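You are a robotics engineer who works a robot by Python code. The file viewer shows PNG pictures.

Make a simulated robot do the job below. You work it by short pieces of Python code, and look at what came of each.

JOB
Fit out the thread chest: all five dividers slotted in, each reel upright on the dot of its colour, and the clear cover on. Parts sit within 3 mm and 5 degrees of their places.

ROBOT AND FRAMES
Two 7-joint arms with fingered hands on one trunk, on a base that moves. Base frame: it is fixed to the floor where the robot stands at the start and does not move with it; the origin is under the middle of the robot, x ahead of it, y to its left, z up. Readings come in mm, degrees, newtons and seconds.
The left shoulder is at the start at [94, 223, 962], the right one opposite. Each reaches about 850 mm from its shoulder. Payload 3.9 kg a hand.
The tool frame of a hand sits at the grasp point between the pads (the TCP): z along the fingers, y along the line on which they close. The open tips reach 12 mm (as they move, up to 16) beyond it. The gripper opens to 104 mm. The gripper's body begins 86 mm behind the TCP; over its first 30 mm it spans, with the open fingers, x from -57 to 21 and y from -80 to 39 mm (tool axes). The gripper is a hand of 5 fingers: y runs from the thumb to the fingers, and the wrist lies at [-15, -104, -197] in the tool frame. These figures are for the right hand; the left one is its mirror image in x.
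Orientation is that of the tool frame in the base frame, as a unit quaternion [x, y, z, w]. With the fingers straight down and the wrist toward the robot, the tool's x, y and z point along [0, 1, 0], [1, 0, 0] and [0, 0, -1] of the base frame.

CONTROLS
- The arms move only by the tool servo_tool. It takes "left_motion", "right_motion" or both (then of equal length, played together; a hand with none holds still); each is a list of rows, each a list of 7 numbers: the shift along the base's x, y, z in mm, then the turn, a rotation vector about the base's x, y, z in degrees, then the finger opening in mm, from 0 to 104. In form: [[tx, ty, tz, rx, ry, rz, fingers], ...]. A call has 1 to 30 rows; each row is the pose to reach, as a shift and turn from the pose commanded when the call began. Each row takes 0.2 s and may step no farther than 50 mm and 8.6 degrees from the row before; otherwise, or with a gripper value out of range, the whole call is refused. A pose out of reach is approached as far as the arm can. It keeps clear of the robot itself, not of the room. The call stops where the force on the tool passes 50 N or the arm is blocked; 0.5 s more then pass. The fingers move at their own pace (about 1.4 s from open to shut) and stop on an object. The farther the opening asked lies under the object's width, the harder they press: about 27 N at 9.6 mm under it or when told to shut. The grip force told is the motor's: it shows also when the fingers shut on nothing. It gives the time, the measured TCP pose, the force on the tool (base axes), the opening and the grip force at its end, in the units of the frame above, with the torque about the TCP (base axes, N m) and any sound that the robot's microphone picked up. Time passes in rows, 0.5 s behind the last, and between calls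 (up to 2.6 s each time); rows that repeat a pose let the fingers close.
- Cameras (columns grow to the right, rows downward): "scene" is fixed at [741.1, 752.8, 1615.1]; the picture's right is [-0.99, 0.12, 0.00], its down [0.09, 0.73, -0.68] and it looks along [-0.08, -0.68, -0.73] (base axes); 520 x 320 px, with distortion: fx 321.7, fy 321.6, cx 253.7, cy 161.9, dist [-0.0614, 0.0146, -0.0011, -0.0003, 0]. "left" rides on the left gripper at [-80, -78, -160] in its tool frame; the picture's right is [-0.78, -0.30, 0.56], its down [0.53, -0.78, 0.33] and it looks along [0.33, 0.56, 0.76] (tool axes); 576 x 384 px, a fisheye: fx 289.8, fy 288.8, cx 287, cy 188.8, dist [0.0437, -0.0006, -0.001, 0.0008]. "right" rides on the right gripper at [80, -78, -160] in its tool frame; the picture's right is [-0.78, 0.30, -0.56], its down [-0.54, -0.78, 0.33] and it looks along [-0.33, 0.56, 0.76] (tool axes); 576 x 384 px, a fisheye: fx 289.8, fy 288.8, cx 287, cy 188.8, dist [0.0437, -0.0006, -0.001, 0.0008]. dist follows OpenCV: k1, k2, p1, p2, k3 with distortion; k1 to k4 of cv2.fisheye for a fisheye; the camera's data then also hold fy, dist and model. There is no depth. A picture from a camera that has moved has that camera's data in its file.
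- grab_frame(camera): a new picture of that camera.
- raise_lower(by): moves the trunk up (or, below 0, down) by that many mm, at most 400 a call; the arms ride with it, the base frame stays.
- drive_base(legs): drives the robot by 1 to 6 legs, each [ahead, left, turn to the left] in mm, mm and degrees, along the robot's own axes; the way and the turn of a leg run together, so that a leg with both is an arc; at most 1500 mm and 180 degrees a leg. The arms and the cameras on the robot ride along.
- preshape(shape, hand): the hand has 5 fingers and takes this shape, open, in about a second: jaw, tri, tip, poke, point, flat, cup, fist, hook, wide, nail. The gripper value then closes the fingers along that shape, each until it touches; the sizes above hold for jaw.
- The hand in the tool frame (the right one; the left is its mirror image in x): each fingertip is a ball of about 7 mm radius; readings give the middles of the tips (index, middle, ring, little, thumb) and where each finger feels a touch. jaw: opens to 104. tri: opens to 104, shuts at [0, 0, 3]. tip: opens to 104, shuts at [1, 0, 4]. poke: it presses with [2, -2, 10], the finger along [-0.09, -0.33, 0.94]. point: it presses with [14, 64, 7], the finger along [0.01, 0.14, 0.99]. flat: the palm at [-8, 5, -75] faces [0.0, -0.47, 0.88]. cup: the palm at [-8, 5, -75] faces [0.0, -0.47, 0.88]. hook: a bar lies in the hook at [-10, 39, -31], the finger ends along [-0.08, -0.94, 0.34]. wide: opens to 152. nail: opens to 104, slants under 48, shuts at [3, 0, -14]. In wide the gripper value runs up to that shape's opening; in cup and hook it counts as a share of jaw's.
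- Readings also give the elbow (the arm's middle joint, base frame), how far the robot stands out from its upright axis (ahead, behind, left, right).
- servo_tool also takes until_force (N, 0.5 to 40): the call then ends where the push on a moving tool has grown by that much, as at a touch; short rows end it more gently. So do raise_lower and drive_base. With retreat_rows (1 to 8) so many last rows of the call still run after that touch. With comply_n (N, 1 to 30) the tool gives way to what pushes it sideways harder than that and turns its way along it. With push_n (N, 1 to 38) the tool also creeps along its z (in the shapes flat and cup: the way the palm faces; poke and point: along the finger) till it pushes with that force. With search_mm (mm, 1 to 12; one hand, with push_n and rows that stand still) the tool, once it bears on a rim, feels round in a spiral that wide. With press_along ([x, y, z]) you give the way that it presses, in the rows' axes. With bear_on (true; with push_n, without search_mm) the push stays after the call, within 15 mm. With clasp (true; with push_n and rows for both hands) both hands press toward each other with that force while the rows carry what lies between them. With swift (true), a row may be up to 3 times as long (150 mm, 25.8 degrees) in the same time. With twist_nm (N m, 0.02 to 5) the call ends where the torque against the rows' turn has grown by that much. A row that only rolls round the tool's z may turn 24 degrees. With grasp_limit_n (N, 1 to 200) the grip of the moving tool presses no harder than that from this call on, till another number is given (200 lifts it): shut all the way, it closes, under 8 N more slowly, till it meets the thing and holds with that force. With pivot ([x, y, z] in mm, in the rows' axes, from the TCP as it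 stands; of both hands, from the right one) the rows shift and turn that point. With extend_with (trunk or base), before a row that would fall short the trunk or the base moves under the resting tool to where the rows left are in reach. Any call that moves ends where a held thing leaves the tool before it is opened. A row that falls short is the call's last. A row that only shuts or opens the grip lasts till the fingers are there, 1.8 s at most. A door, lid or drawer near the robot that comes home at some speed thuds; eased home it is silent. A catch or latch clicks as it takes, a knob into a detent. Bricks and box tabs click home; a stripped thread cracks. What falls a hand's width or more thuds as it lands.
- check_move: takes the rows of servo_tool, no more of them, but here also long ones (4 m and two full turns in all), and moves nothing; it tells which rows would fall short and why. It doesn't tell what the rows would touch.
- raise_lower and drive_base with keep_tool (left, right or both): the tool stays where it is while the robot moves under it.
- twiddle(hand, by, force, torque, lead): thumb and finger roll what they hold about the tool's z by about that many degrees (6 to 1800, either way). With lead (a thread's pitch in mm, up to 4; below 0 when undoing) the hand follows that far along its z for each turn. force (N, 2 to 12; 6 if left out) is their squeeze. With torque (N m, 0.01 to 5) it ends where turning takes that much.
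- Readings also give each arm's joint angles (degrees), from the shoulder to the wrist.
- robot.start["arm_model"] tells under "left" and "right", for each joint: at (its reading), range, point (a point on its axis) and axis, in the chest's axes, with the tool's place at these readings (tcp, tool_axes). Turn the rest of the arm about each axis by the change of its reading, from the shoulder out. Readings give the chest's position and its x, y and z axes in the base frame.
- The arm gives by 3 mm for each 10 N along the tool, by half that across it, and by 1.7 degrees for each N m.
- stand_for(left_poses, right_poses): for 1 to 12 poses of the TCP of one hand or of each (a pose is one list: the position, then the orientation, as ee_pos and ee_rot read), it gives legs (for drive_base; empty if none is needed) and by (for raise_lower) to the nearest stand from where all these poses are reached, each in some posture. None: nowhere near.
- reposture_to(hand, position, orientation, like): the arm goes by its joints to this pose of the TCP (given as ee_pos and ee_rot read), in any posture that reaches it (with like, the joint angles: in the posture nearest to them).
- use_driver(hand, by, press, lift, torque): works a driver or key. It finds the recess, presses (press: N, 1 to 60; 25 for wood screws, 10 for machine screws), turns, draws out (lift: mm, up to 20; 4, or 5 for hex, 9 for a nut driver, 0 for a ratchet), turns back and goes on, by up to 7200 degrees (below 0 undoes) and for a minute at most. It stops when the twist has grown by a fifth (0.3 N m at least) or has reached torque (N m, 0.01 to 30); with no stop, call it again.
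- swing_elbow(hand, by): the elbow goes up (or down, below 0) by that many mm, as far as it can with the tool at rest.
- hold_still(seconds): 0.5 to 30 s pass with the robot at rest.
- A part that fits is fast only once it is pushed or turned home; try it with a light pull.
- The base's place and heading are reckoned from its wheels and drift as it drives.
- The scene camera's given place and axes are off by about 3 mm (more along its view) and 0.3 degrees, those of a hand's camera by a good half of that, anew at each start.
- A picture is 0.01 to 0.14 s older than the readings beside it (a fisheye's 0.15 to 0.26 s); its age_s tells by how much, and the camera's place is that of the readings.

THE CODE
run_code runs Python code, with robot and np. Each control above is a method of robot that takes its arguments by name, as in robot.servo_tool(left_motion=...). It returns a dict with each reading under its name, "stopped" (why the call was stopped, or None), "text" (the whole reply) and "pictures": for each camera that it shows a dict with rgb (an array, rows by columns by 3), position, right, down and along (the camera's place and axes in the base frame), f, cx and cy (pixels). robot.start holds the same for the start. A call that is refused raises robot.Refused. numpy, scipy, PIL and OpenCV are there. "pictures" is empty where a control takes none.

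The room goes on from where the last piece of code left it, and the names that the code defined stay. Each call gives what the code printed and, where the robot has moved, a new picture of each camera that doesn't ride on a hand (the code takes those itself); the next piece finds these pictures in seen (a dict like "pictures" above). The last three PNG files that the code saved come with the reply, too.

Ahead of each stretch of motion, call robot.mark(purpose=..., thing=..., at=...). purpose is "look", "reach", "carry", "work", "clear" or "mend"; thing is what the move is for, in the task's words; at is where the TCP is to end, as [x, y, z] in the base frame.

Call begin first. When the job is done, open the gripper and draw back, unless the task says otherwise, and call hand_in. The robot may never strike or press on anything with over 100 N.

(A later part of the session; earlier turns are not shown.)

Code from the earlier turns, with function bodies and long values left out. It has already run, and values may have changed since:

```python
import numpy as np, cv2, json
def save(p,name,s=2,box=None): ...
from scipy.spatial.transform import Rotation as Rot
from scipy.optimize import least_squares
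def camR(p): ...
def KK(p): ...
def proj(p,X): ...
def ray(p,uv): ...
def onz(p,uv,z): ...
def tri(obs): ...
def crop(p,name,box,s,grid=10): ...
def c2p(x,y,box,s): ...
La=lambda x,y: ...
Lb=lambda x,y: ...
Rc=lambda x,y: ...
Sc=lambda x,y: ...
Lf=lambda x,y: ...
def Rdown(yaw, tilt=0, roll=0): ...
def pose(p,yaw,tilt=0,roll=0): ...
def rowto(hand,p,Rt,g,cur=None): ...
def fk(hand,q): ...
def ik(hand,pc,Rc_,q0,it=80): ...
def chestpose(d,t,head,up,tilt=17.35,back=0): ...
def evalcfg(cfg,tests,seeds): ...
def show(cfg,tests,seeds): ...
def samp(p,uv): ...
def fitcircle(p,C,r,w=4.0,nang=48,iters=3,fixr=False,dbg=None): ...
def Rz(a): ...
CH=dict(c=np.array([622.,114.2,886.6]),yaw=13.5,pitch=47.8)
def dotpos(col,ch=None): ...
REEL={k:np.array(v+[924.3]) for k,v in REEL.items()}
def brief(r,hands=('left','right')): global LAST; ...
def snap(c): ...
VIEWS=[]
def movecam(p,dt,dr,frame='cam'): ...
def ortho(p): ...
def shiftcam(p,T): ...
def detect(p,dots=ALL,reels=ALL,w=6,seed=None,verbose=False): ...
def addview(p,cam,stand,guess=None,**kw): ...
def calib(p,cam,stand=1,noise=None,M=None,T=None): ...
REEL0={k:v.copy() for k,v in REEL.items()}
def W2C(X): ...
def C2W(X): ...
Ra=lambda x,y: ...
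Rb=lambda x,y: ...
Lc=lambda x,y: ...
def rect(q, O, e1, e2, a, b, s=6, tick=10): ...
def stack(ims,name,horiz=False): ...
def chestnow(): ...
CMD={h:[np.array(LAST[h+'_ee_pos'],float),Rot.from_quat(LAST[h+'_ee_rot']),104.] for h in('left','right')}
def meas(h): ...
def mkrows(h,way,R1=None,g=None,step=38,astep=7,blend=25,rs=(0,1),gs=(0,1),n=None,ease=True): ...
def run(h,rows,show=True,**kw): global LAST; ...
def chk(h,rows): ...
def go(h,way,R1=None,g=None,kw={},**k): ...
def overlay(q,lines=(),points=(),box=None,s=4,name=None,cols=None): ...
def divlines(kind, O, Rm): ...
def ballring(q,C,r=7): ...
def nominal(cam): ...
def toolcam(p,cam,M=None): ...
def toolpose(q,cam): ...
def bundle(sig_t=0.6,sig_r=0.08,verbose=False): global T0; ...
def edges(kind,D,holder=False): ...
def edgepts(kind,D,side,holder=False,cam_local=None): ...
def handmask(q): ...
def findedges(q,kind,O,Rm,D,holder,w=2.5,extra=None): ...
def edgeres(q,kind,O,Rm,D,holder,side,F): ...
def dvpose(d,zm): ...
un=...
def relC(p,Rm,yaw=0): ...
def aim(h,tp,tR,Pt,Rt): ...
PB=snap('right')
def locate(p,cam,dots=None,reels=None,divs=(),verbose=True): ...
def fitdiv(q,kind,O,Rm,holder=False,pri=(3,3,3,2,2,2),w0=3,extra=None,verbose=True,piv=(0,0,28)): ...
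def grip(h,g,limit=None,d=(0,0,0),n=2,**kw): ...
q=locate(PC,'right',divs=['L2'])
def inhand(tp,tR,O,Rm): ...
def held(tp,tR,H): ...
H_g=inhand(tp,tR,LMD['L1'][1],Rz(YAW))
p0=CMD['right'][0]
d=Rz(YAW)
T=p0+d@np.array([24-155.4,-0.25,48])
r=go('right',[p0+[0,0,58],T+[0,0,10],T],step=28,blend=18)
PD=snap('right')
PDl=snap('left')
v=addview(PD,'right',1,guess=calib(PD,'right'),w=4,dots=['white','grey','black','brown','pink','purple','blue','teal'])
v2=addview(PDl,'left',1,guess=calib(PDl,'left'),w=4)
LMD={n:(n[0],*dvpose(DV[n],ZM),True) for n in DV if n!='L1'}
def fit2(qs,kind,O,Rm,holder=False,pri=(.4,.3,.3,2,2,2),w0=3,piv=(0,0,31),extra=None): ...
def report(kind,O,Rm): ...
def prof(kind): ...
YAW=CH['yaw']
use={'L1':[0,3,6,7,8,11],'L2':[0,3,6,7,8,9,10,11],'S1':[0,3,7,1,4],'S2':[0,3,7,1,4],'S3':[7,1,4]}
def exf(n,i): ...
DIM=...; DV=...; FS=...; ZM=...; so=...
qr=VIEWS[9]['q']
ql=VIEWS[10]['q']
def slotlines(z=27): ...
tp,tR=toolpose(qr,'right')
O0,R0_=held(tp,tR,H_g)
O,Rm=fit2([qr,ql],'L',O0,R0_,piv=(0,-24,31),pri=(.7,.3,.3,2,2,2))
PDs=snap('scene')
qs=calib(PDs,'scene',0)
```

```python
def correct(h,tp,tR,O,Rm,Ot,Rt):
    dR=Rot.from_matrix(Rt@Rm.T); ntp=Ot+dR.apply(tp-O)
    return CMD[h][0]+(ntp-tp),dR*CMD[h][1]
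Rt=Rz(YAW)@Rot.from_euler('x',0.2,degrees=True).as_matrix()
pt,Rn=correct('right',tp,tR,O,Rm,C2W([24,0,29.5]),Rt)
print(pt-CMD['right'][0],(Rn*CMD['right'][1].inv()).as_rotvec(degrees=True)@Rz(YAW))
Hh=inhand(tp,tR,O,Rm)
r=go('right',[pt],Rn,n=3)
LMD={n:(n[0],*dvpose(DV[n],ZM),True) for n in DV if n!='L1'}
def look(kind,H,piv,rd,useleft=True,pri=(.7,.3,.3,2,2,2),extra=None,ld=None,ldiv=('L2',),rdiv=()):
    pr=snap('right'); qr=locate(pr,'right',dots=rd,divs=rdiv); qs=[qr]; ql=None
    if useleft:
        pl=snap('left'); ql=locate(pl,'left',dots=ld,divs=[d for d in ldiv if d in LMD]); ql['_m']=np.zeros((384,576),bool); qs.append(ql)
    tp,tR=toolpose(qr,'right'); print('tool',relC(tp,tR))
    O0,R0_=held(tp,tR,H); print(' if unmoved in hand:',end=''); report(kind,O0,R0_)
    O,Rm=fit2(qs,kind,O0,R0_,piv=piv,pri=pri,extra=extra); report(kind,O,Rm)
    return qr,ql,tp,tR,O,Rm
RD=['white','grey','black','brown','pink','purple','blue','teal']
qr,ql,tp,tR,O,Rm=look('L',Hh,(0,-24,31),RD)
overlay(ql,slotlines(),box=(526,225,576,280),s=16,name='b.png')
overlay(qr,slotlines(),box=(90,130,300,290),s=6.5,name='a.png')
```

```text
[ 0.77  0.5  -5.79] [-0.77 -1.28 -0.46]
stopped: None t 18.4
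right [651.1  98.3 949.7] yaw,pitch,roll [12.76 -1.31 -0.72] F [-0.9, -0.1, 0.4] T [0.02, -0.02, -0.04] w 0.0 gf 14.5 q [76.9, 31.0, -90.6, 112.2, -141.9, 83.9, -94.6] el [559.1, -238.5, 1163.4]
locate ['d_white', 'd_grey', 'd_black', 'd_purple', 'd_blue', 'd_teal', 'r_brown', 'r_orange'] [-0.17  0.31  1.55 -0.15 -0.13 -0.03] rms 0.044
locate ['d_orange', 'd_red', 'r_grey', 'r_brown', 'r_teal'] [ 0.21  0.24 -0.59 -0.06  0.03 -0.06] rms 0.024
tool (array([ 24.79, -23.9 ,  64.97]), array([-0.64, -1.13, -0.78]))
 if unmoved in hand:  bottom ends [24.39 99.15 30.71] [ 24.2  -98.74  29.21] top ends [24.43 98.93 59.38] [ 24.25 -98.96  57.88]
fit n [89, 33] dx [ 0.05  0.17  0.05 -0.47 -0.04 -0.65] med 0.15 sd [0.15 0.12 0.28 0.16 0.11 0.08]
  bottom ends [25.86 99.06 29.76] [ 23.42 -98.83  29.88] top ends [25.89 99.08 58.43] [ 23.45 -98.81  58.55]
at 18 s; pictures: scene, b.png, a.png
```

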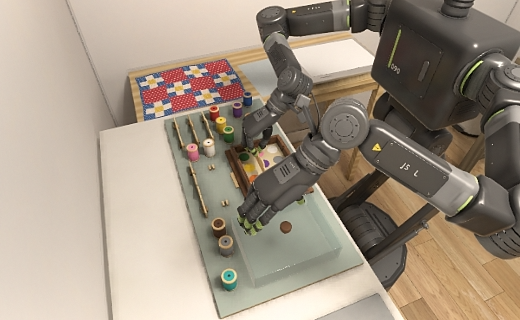

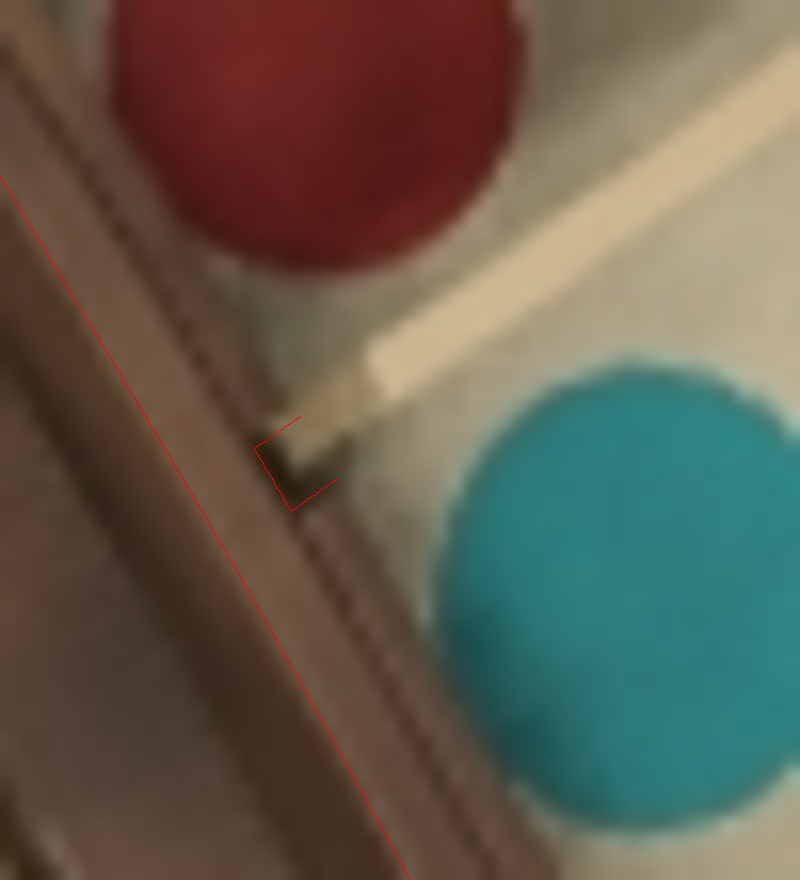

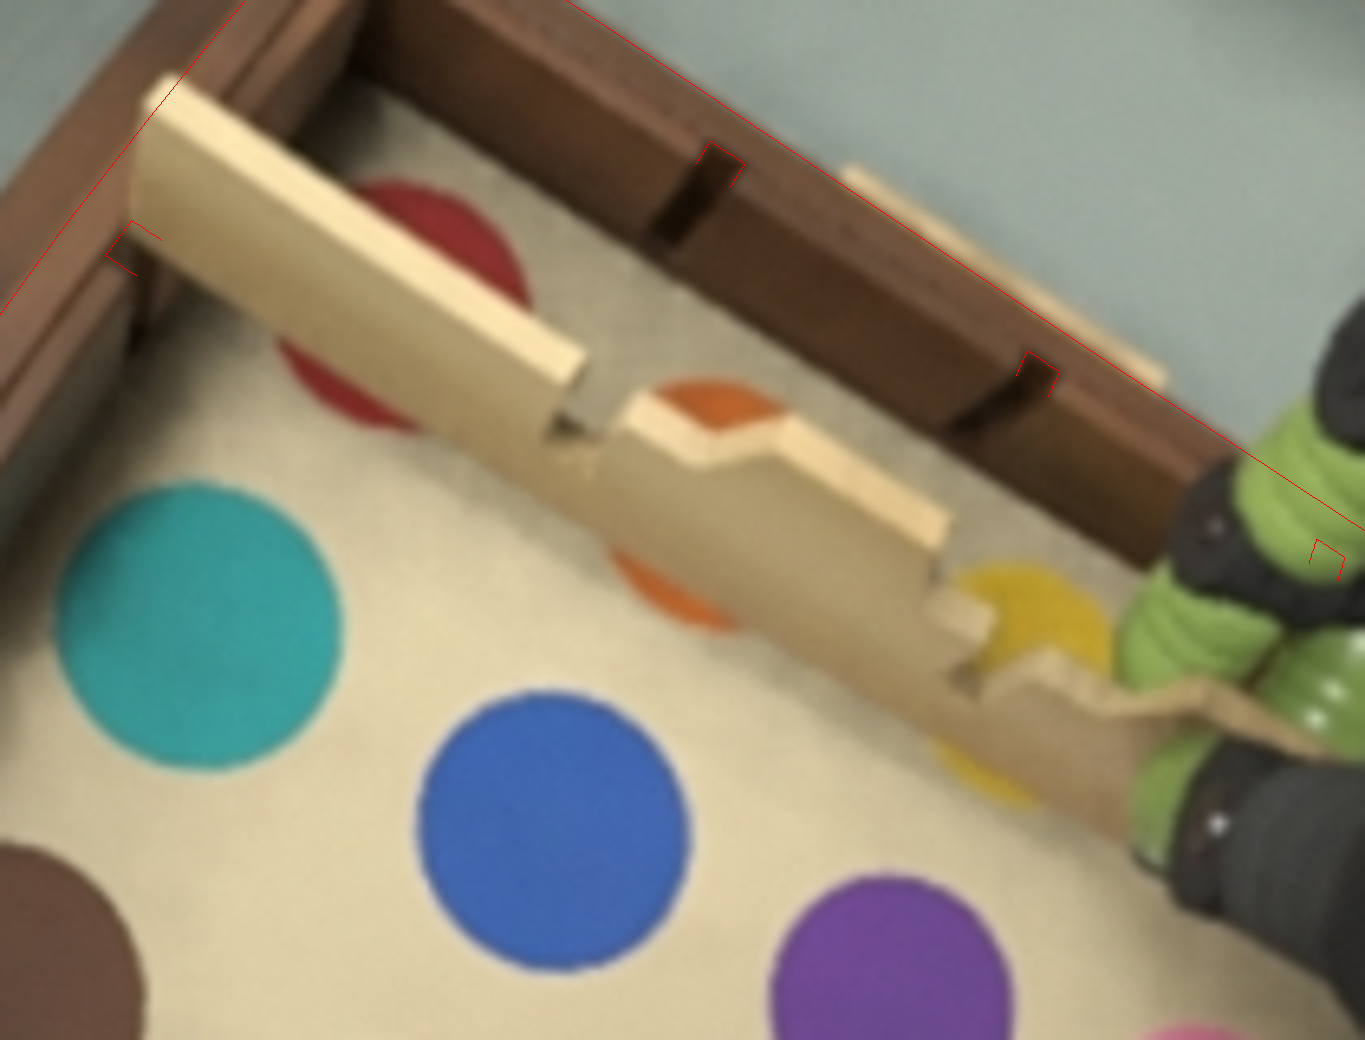

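```python
Hh=inhand(tp,tR,O,Rm)
for i in range(2):
    qr,ql,tp,tR,O,Rm=look('L',Hh,(0,-24,31),RD)
    print(qr.get('age_s'))
print(r['right_touch'],r['right_fingertips'])
```

```text
locate ['d_white', 'd_grey', 'd_black', 'd_purple', 'd_blue', 'd_teal', 'r_brown', 'r_orange'] [-0.16  0.29  1.56 -0.16 -0.14 -0.03] rms 0.044
locate ['d_orange', 'd_red', 'r_grey', 'r_brown', 'r_teal'] [ 0.25  0.21 -0.58 -0.07  0.02 -0.06] rms 0.021
tool (array([ 24.8 , -23.9 ,  64.97]), array([-0.64, -1.13, -0.78]))
 if unmoved in hand:  bottom ends [25.86 99.06 29.76] [ 23.43 -98.83  29.87] top ends [25.9  99.07 58.43] [ 23.47 -98.81  58.55]
fit n [90, 33] dx [-0.03  0.04  0.06 -0.05  0.03 -0.02] med 0.15 sd [0.15 0.12 0.28 0.16 0.11 0.08]
  bottom ends [25.87 99.07 29.71] [ 23.36 -98.82  29.99] top ends [25.92 99.11 58.38] [ 23.41 -98.78  58.67]
0.215
locate ['d_white', 'd_grey', 'd_black', 'd_purple', 'd_blue', 'd_teal', 'r_brown', 'r_orange'] [-0.15  0.29  1.56 -0.16 -0.14 -0.03] rms 0.043
locate ['d_orange', 'd_red', 'r_grey', 'r_brown', 'r_teal'] [ 0.23  0.24 -0.59 -0.07  0.02 -0.06] rms 0.02
tool (array([ 24.8 , -23.9 ,  64.98]), array([-0.64, -1.12, -0.78]))
 if unmoved in hand:  bottom ends [25.86 99.06 29.76] [ 23.43 -98.83  29.88] top ends [25.9  99.07 58.44] [ 23.47 -98.81  58.55]
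fit n [90, 33] dx [-0.03  0.03  0.05 -0.03 -0.01 -0.01] med 0.15 sd [0.15 0.11 0.28 0.16 0.11 0.08]
  bottom ends [25.87 99.06 29.74] [ 23.39 -98.82  29.97] top ends [25.9  99.1  58.42] [ 23.42 -98.79  58.65]
0.215
[[8.2, 2.5, 3.6], [-9.5, 2.6, 4.3], None, None, [-0.3, -2.5, 2.7]] [[9.3, 6.2, 4.2], [-9.5, 7.2, 3.4], [-25.3, -4.2, -66.4], [-36.8, -4.7, -71.1], [0.6, -6.1, 1.8]]
at 18 s; pictures: none, as the robot has not moved
```

```python
def insert_rows(h,pt,Rn,down,stepz=2.0,pre=2):
    p0,R0,g=CMD[h]; rv=(Rn*R0.inv()).as_rotvec(degrees=True); d=pt-p0
    rows=[[*d,*rv,g] for i in range(pre)]
    n=int(np.ceil(down/stepz))
    rows+=[[d[0],d[1],d[2]-down*(i+1)/n,*rv,g] for i in range(n)]
    return [[float(x) for x in r_] for r_ in rows]
Hh=inhand(tp,tR,O,Rm)
pt,Rn=correct('right',tp,tR,O,Rm,C2W([24,0,29.5]),Rz(YAW))
robot.mark(purpose='carry',thing='long divider',at=(pt-[0,0,29]).tolist())
r=run('right',insert_rows('right',pt,Rn,6.5),until_force=3)
print(r['right_touch'],r['right_fingertips'])
qr,ql,tp,tR,O,Rm=look('L',Hh,(0,-24,31),RD,extra=lambda X:(X[:,1]<90)|(X[:,2]>12))
overlay(ql,slotlines(),box=(526,225,576,280),s=16,name='b.png')
overlay(qr,slotlines(),box=(90,130,300,290),s=6.5,name='a.png')
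```

```text
stopped: None t 20.1
right [650.2  99.6 942.1] yaw,pitch,roll [13.24 -1.3  -0.72] F [-0.2, 0.3, 0.1] T [0.0, 0.0, 0.01] w 0.0 gf 15.2 q [76.2, 31.0, -91.2, 111.9, -142.8, 82.9, -94.8] el [554.1, -239.6, 1162.9]
[[9.4, 2.2, 4.2], [-9.4, 2.3, 4.4], None, None, [0.3, -2.4, 3.6]] [[9.3, 6.2, 4.2], [-9.5, 7.2, 3.4], [-25.3, -4.2, -66.4], [-36.8, -4.7, -71.1], [0.6, -6.1, 1.8]]
locate ['d_white', 'd_grey', 'd_black', 'd_purple', 'd_blue', 'd_teal', 'r_orange'] [ 2.66 -0.25 -0.56  0.03  0.07 -0.01] rms 0.037
locate ['d_orange', 'd_red', 'r_grey', 'r_brown', 'r_teal'] [ 0.18  0.13 -0.6  -0.09  0.03 -0.07] rms 0.035
tool (array([ 24.75, -24.01,  57.78]), array([-0.77, -1.16, -0.28]))
 if unmoved in hand:  bottom ends [24.76 98.88 22.24] [ 24.02 -99.02  22.96] top ends [24.78 98.98 50.92] [ 24.03 -98.92  51.64]
fit n [86, 30] dx [ 0.   -0.11  0.08  0.23  0.12  0.14] med 0.15 sd [0.15 0.1  0.29 0.17 0.11 0.08]
  bottom ends [24.4  98.89 22.82] [ 24.14 -99.01  22.74] top ends [24.47 98.88 51.49] [ 24.21 -99.02  51.41]
at 20 s; pictures: scene, b.png, a.png
```

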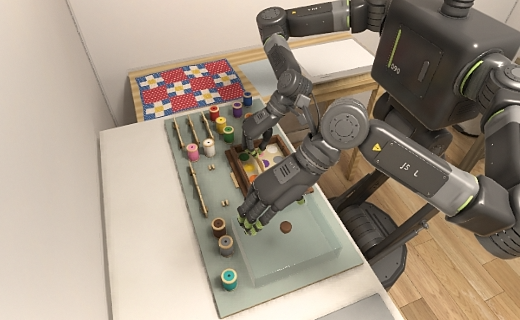

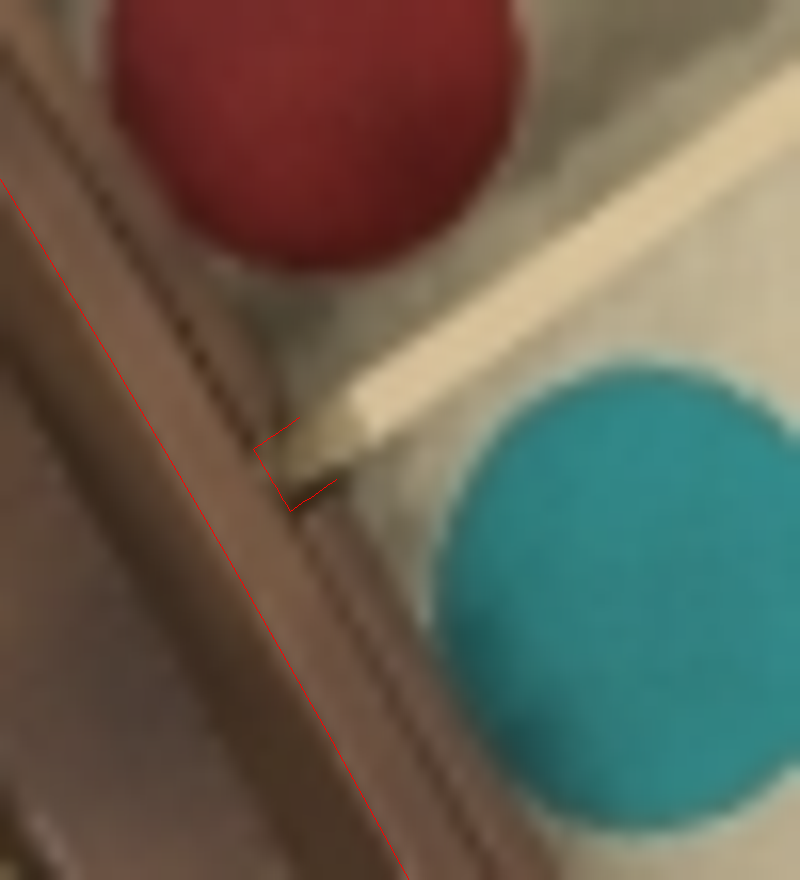

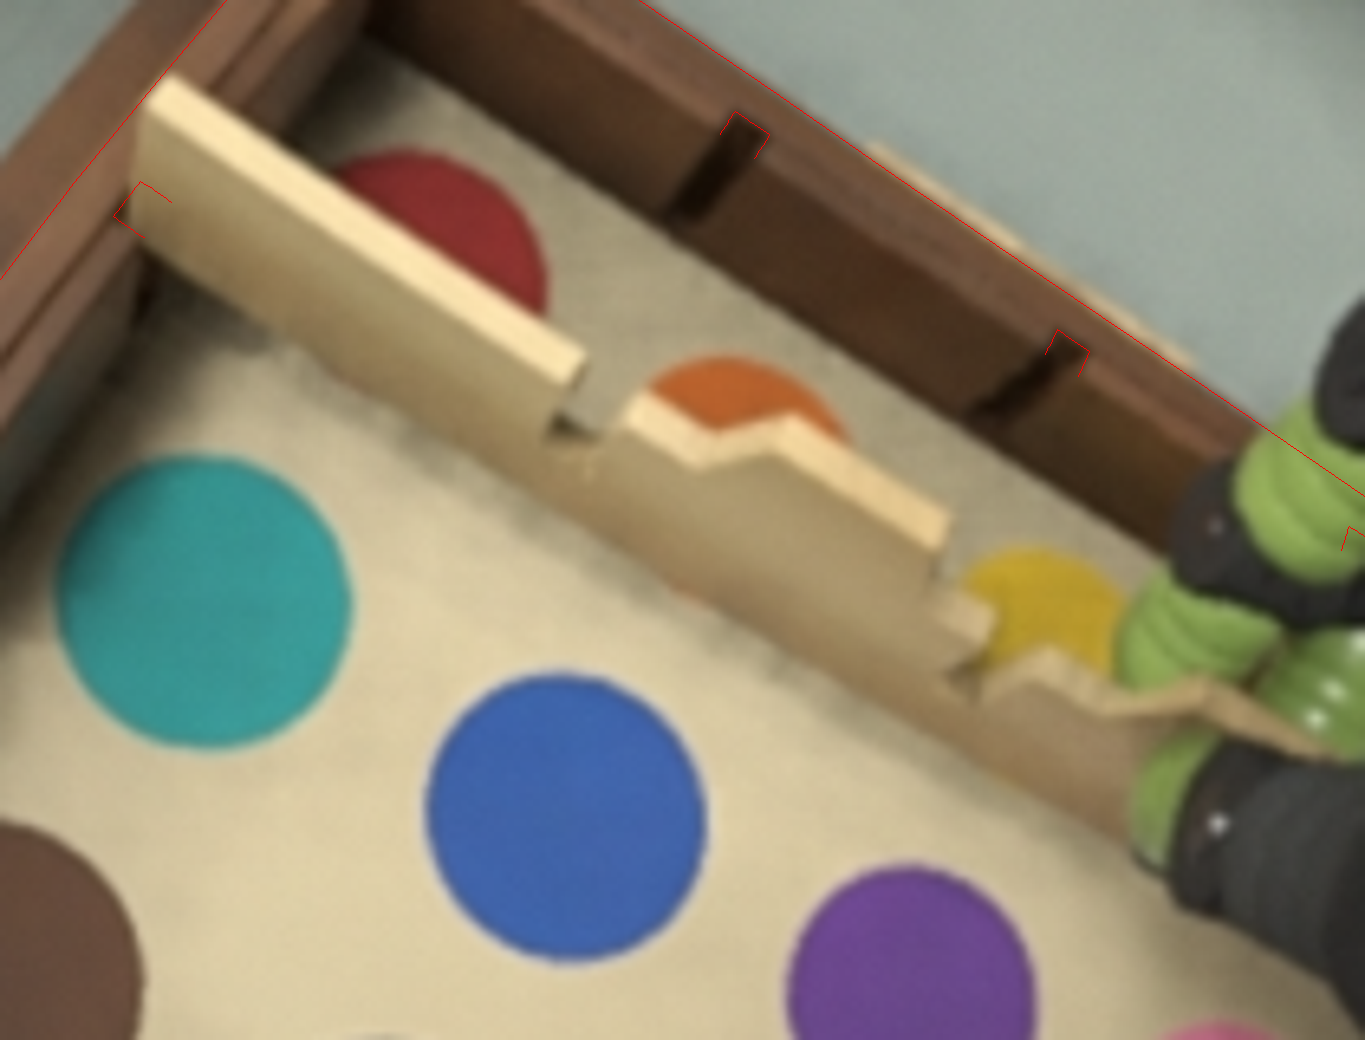

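```python
Hh=inhand(tp,tR,O,Rm)
d=Rz(YAW)@np.array([-0.2,0,0])
rows=[[d[0],d[1],-z,0,0,0,0] for z in(4,8,12,16,19,21,22.5,24,25,26,27)]
r=run('right',[[float(x) for x in r_] for r_ in rows],until_force=5)
print(r['text'].split('left_ee_pos')[0],r['right_touch'])
qr,ql,tp,tR,O,Rm=look('L',(Hh),(0,-24,31),RD,extra=lambda X:(X[:,1]<90))
overlay(ql,slotlines(),box=(526,225,576,280),s=16,name='b.png')
overlay(qr,slotlines(),box=(90,130,300,290),s=6.5,name='a.png')
```

```text
stopped: stopped in row 11 (right hand): the force on the tool changed by as much as was asked; the commanded pose now lies on the row's line, as far along as the tool got t 23.0
right [650.5  99.4 919.1] yaw,pitch,roll [13.24 -1.3  -0.72] F [-0.6, -1.2, 1.7] T [0.03, -0.03, 0.01] w 0.0 gf 15.1 q [74.0, 30.7, -92.8, 110.5, -145.7, 81.0, -93.8] el [550.5, -240.6, 1149.4]
clock: 23.0
 [[9.2, 2.1, 3.5], [-8.4, 2.0, 3.9], None, None, [-1.0, -1.7, 2.6]]
locate ['d_white', 'd_grey', 'd_black', 'd_purple', 'd_blue', 'd_teal'] [ 0.47  0.74 -0.04 -0.05  0.07  0.09] rms 0.032
locate ['d_orange', 'r_grey', 'r_brown', 'r_teal'] [-0.    0.42 -0.62 -0.08  0.04 -0.07] rms 0.028
tool (array([ 24.16, -23.75,  33.38]), array([-0.78, -1.28, -0.25]))
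 if unmoved in hand:  bottom ends [23.82 99.14 -1.6 ] [ 23.66 -98.76  -1.66] top ends [23.84 99.13 27.08] [ 23.68 -98.77  27.02]
fit n [79, 25] dx [ 0.   -0.44  0.31  0.26 -0.47  0.21] med 0.15 sd [0.22 0.11 0.44 0.28 0.09 0.13]
  bottom ends [23.63 98.84 -0.72] [ 24.19 -99.06  -1.68] top ends [23.41 98.7  27.95] [ 23.97 -99.2   26.99]
at 23 s; pictures: scene, b.png, a.png
```

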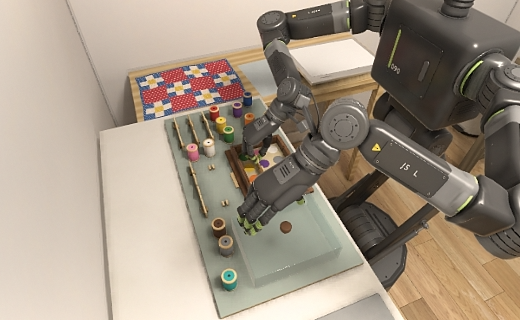

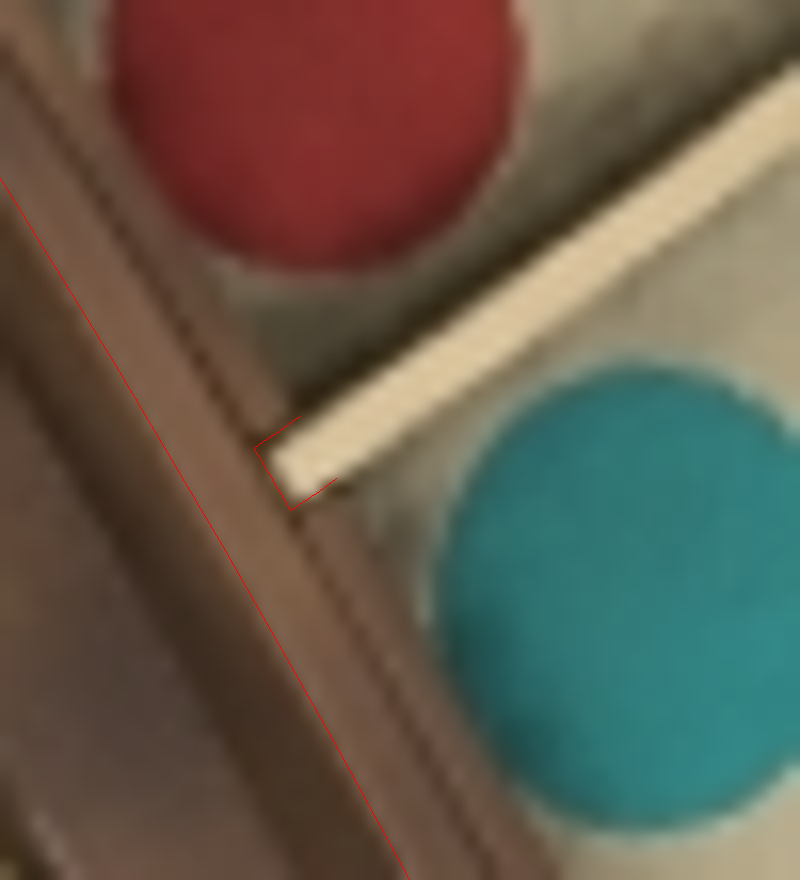

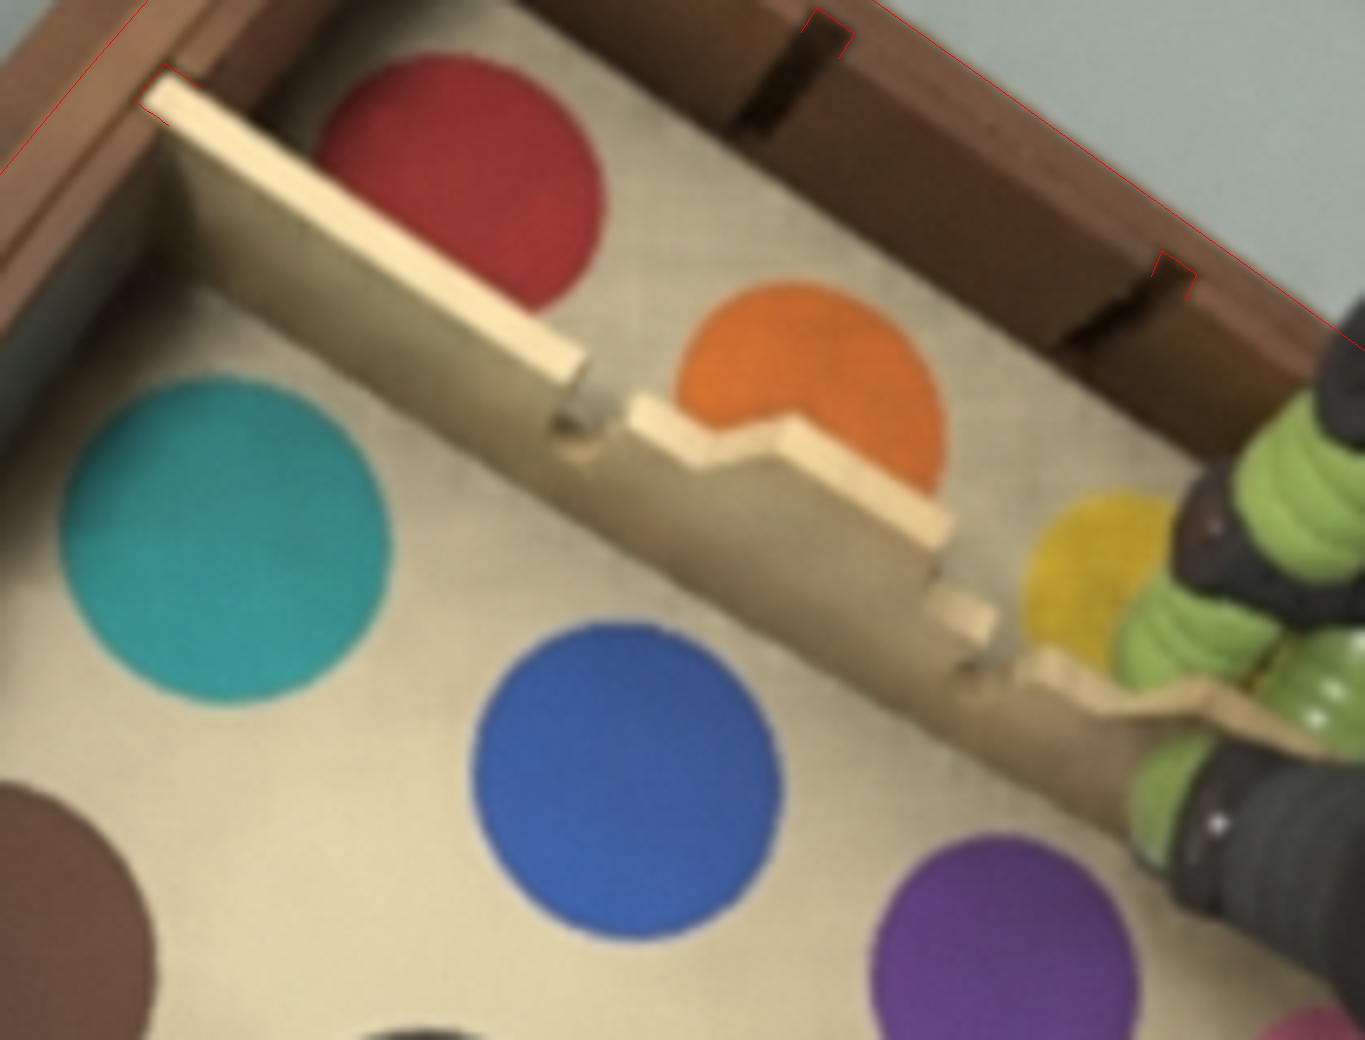

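```python
LMD['P1']=('L',C2W([24,0,-1.4]),Rz(YAW),False)
robot.mark(purpose='clear',thing='long divider',at=(CMD['right'][0]+[0,0,35]).tolist())
G2=C2W([215.2,-23.75,21.6])
pt,Rt=aim('right',tp,tR,G2,Rdown(YAW))
r=grip('right',20,n=2)
robot.mark(purpose='reach',thing='long divider',at=G2.tolist())
p0=CMD['right'][0]
r=go('right',[p0+[0,0,42],pt+[0,0,50],pt],Rt,20,step=32,blend=20,rs=(.15,.8))
PB=snap('right'); save(PB,'r.png',2.4)
q=locate(PB,'right',divs=['L2','P1'],dots=['red','orange'])
tp,tR=toolpose(q,'right'); print('tool',relC(tp,tR),'cmd',relC(*CMD['right'][:2]))
```

```text
stopped: None t 24.7
right [650.2  99.4 918.7] yaw,pitch,roll [13.24 -1.3  -0.72] F [0.2, -0.2, -0.2] T [-0.01, -0.02, -0.01] w 17.5 gf 0.1 q [74.0, 30.7, -92.8, 110.5, -145.7, 81.0, -93.7] el [550.5, -240.6, 1149.4]
stopped: None t 27.3
right [837.4 144.8 907.7] yaw,pitch,roll [13.81 -0.13  0.39] F [-0.2, -0.7, -0.6] T [0.0, -0.01, 0.03] w 17.6 gf 0.0 q [76.8, 13.5, -88.9, 57.2, -130.4, 56.3, -124.1] el [564.5, -141.2, 1157.6]
locate ['r_brown'] [ 1.46 -1.56 -1.44  0.04  0.02  0.  ] rms 0.01
tool (array([216.91, -23.68,  25.4 ]), array([ 0.22, -0.23,  0.27])) cmd (array([214.97, -23.02,  22.48]), array([ 0.15, -0.14,  0.26]))
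at 27 s; pictures: scene, r.png
```

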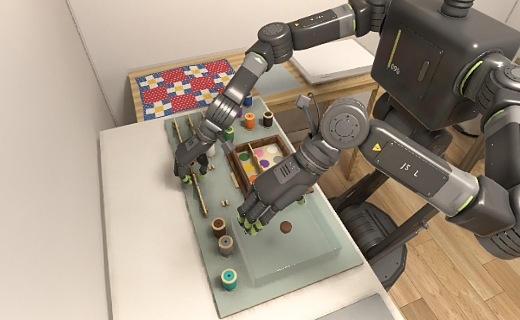

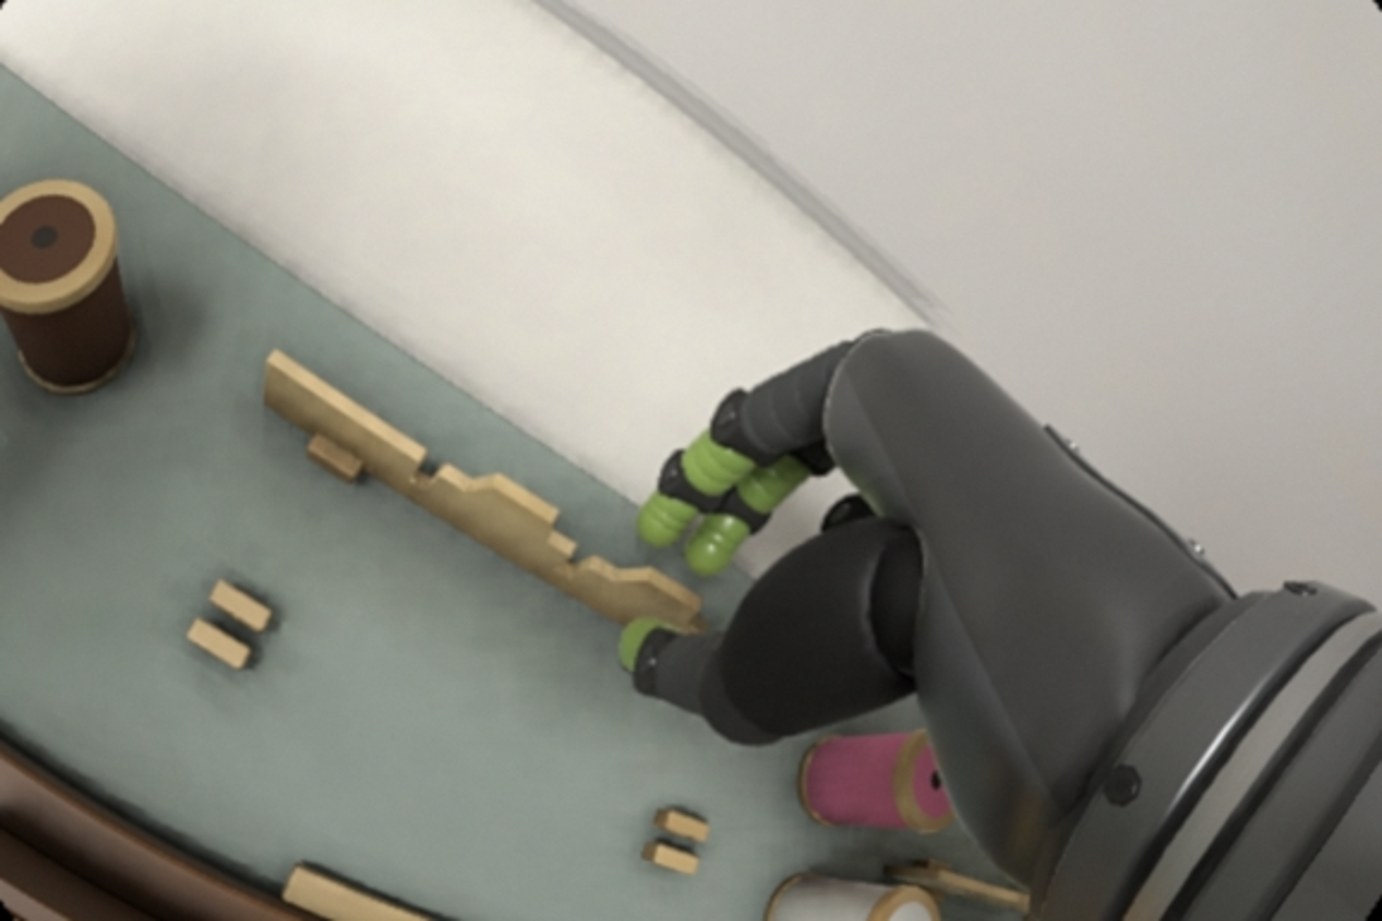

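```python
def ring(C,r): t=np.linspace(0,2*np.pi,33); return np.array(C)+r*np.c_[np.cos(t),np.sin(t),0*t]
lines=divlines('L',*LMD['L2'][1:3])+[ring(REEL[c],rr) for c in('brown','pink','white') for rr in(12,16.5)]+[ring(REEL[c]-[0,0,50],16.5) for c in('brown','pink','white')]
overlay(q,lines,box=(0,60,400,384),s=3.5,name='a.png')
print(relC(*meas('right')))
```

```text
(array([216.27, -22.41,  22.86]), array([ 0.39, -0.13,  0.34]))
at 27 s; pictures: a.png
```

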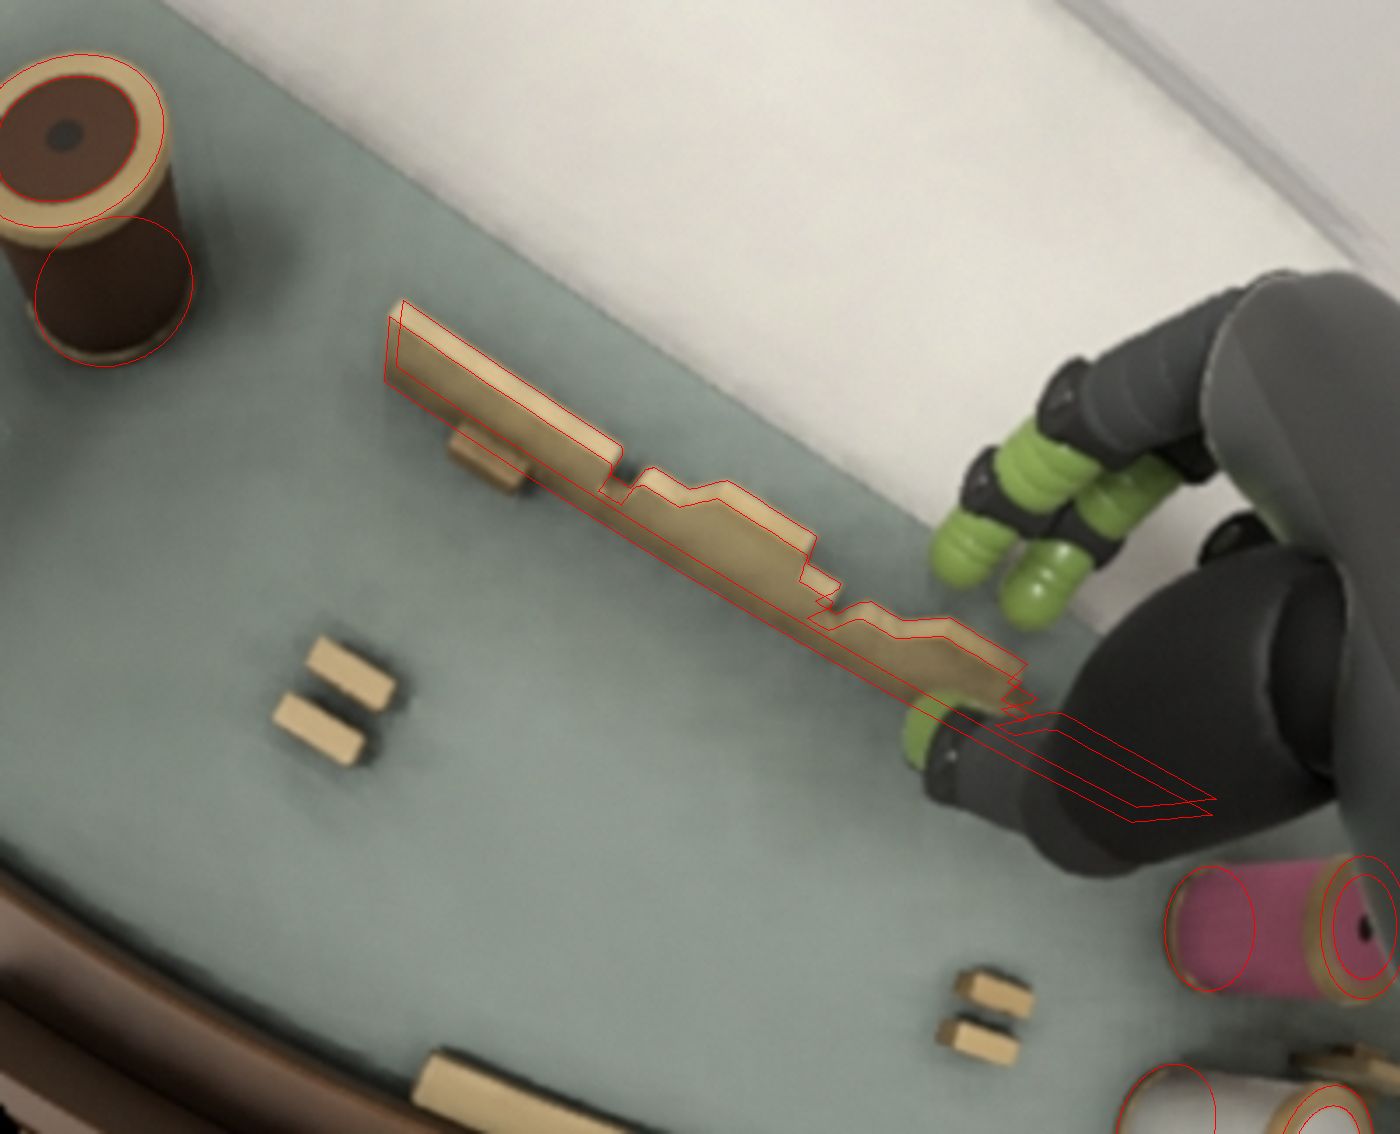

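```python
pt,Rt=aim('right',tp,tR,C2W([215.1,-23.75,22.0]),Rdown(YAW))
rows=insert_rows('right',pt,Rt,0,pre=2); rows+= [rows[-1][:6]+[0]]*3
r=run('right',rows,grasp_limit_n=15)
print(r['right_touch'],r['right_fingertips'])
PC=snap('right'); q=locate(PC,'right',divs=['L2'],dots=[])
tp,tR=toolpose(q,'right'); print('tool',relC(tp,tR),'cmd',relC(*CMD['right'][:2]))
H_g=inhand(tp,tR,LMD['L2'][1],Rz(YAW)); print(H_g[0])
save(PC,'r.png',2)
```

```text
stopped: None t 29.4
right [836.9 143.1 903.8] yaw,pitch,roll [13.32  0.11 -0.23] F [1.2, 0.6, 0.0] T [0.01, -0.02, -0.04] w 0.0 gf 15.1 q [76.6, 13.1, -89.3, 57.1, -131.0, 56.8, -123.2] el [564.3, -141.2, 1154.6]
[[9.1, 1.5, 5.7], [-9.8, 1.7, 3.7], None, None, [0.3, -2.8, 1.9]] [[8.9, 5.6, 5.2], [-9.5, 6.2, 3.0], [-25.4, -7.0, -59.3], [-36.1, -7.6, -66.2], [0.2, -8.5, 3.6]]
locate ['r_brown'] [ 0.56  0.29  0.62  0.52  0.12 -0.15] rms 0.128
tool (array([216.08, -23.66,  18.71]), array([-0.28, -0.39,  0.12])) cmd (array([213.16, -23.09,  19.08]), array([-0.07,  0.09, -0.01]))
[24.08 -1.08 31.25]
at 29 s; pictures: scene, r.png
```

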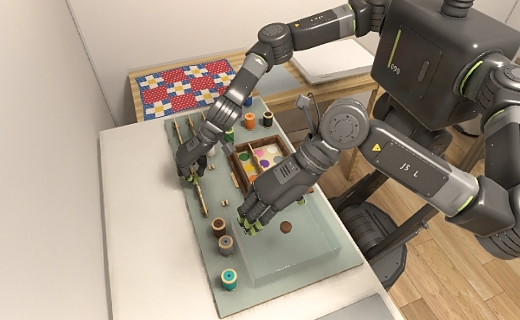

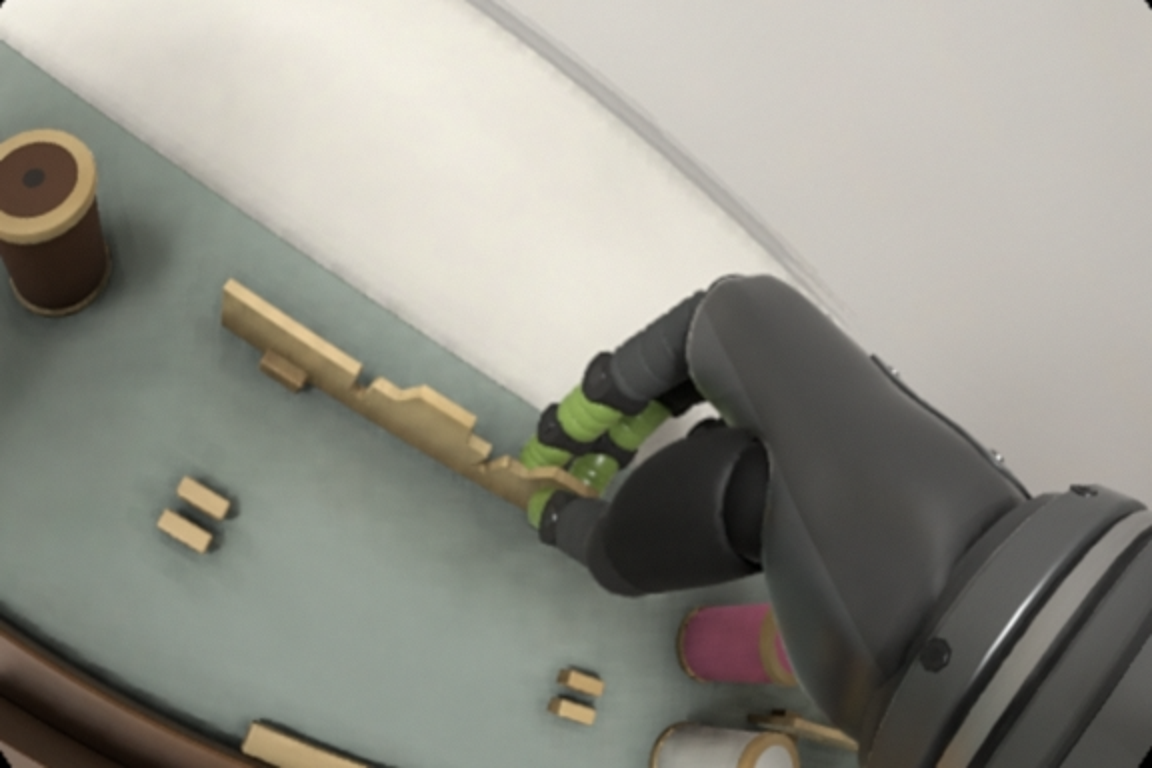

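```python
H_g=(np.array([24.0,0,34.0]),H_g[1]); LMD.pop('L2')
p0=CMD['right'][0]
T=C2W([-24+0.5,-23.5,67.5])
robot.mark(purpose='carry',thing='long divider',at=(T-[0,0,34]).tolist())
rows=mkrows('right',[p0+[0,0,70],T+[0,0,22],T],Rdown(YAW),step=32,blend=20,rs=(.2,.8))
rows=[[0,0,3.,0,0,0,0],[0,0,8.,0,0,0,0]]+[x for x in rows if np.linalg.norm(x[:3])>12]
print(chk('right',rows)); r=run('right',rows)
print(r['right_touch'],r['right_fingertips'])
RD=['white','grey','black','brown','green','yellow','orange','red']
H_g=(H_g[0],Rdown(0).inv().as_matrix())
qr,ql,tp,tR,O,Rm=look('L',H_g,(0,-24,31),RD,pri=(.7,.7,1.5,2,2,2),ldiv=('P1',))
overlay(ql,slotlines()+divlines('L',O,Rm),box=(526,245,576,310),s=14,name='b.png')
overlay(qr,slotlines()+divlines('L',O,Rm),box=(90,130,300,290),s=6.5,name='a.png')
```

```text
every row is in reach
stopped: None t 32.6
right [604.7  87.5 952.9] yaw,pitch,roll [13.24  0.16  0.02] F [-0.2, 0.3, 0.3] T [-0.02, -0.02, -0.01] w 0.0 gf 14.5 q [77.7, 33.1, -92.2, 121.6, -140.9, 87.9, -89.2] el [553.0, -250.9, 1163.8]
[[8.0, 1.3, 3.8], [-8.1, 2.0, 2.4], None, None, [0.2, -2.4, 2.7]] [[9.2, 5.4, 3.6], [-8.9, 5.5, 2.9], [-24.8, -3.6, -66.0], [-37.0, -6.1, -70.9], [0.2, -8.5, 3.6]]
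locate ['d_grey', 'd_black'] [ 0.11  0.75  0.85 -0.03  0.01  0.  ] rms 0.03
locate ['d_orange', 'r_grey', 'r_brown', 'r_teal'] [ 0.67  0.2   0.04 -0.09 -0.03 -0.1 ] rms 0.11
tool (array([-23.59, -25.11,  67.79]), array([ 0.02,  0.23, -0.18]))
 if unmoved in hand:  bottom ends [-23.34  97.86  33.83] [ -23.96 -100.04   33.77] top ends [-23.22  97.85  62.51] [ -23.84 -100.05   62.44]
fit n [20, 3] dx [ 0.08  1.94 -1.29 -1.6   5.64 -1.38] med 0.16 sd [0.56 0.4  1.19 0.6  0.32 0.29]
  bottom ends [-23.53  98.89  29.13] [-28.63 -98.86  34.84] top ends [-20.59  99.64  57.65] [-25.68 -98.12  63.36]
at 33 s; pictures: scene, b.png, a.png
```

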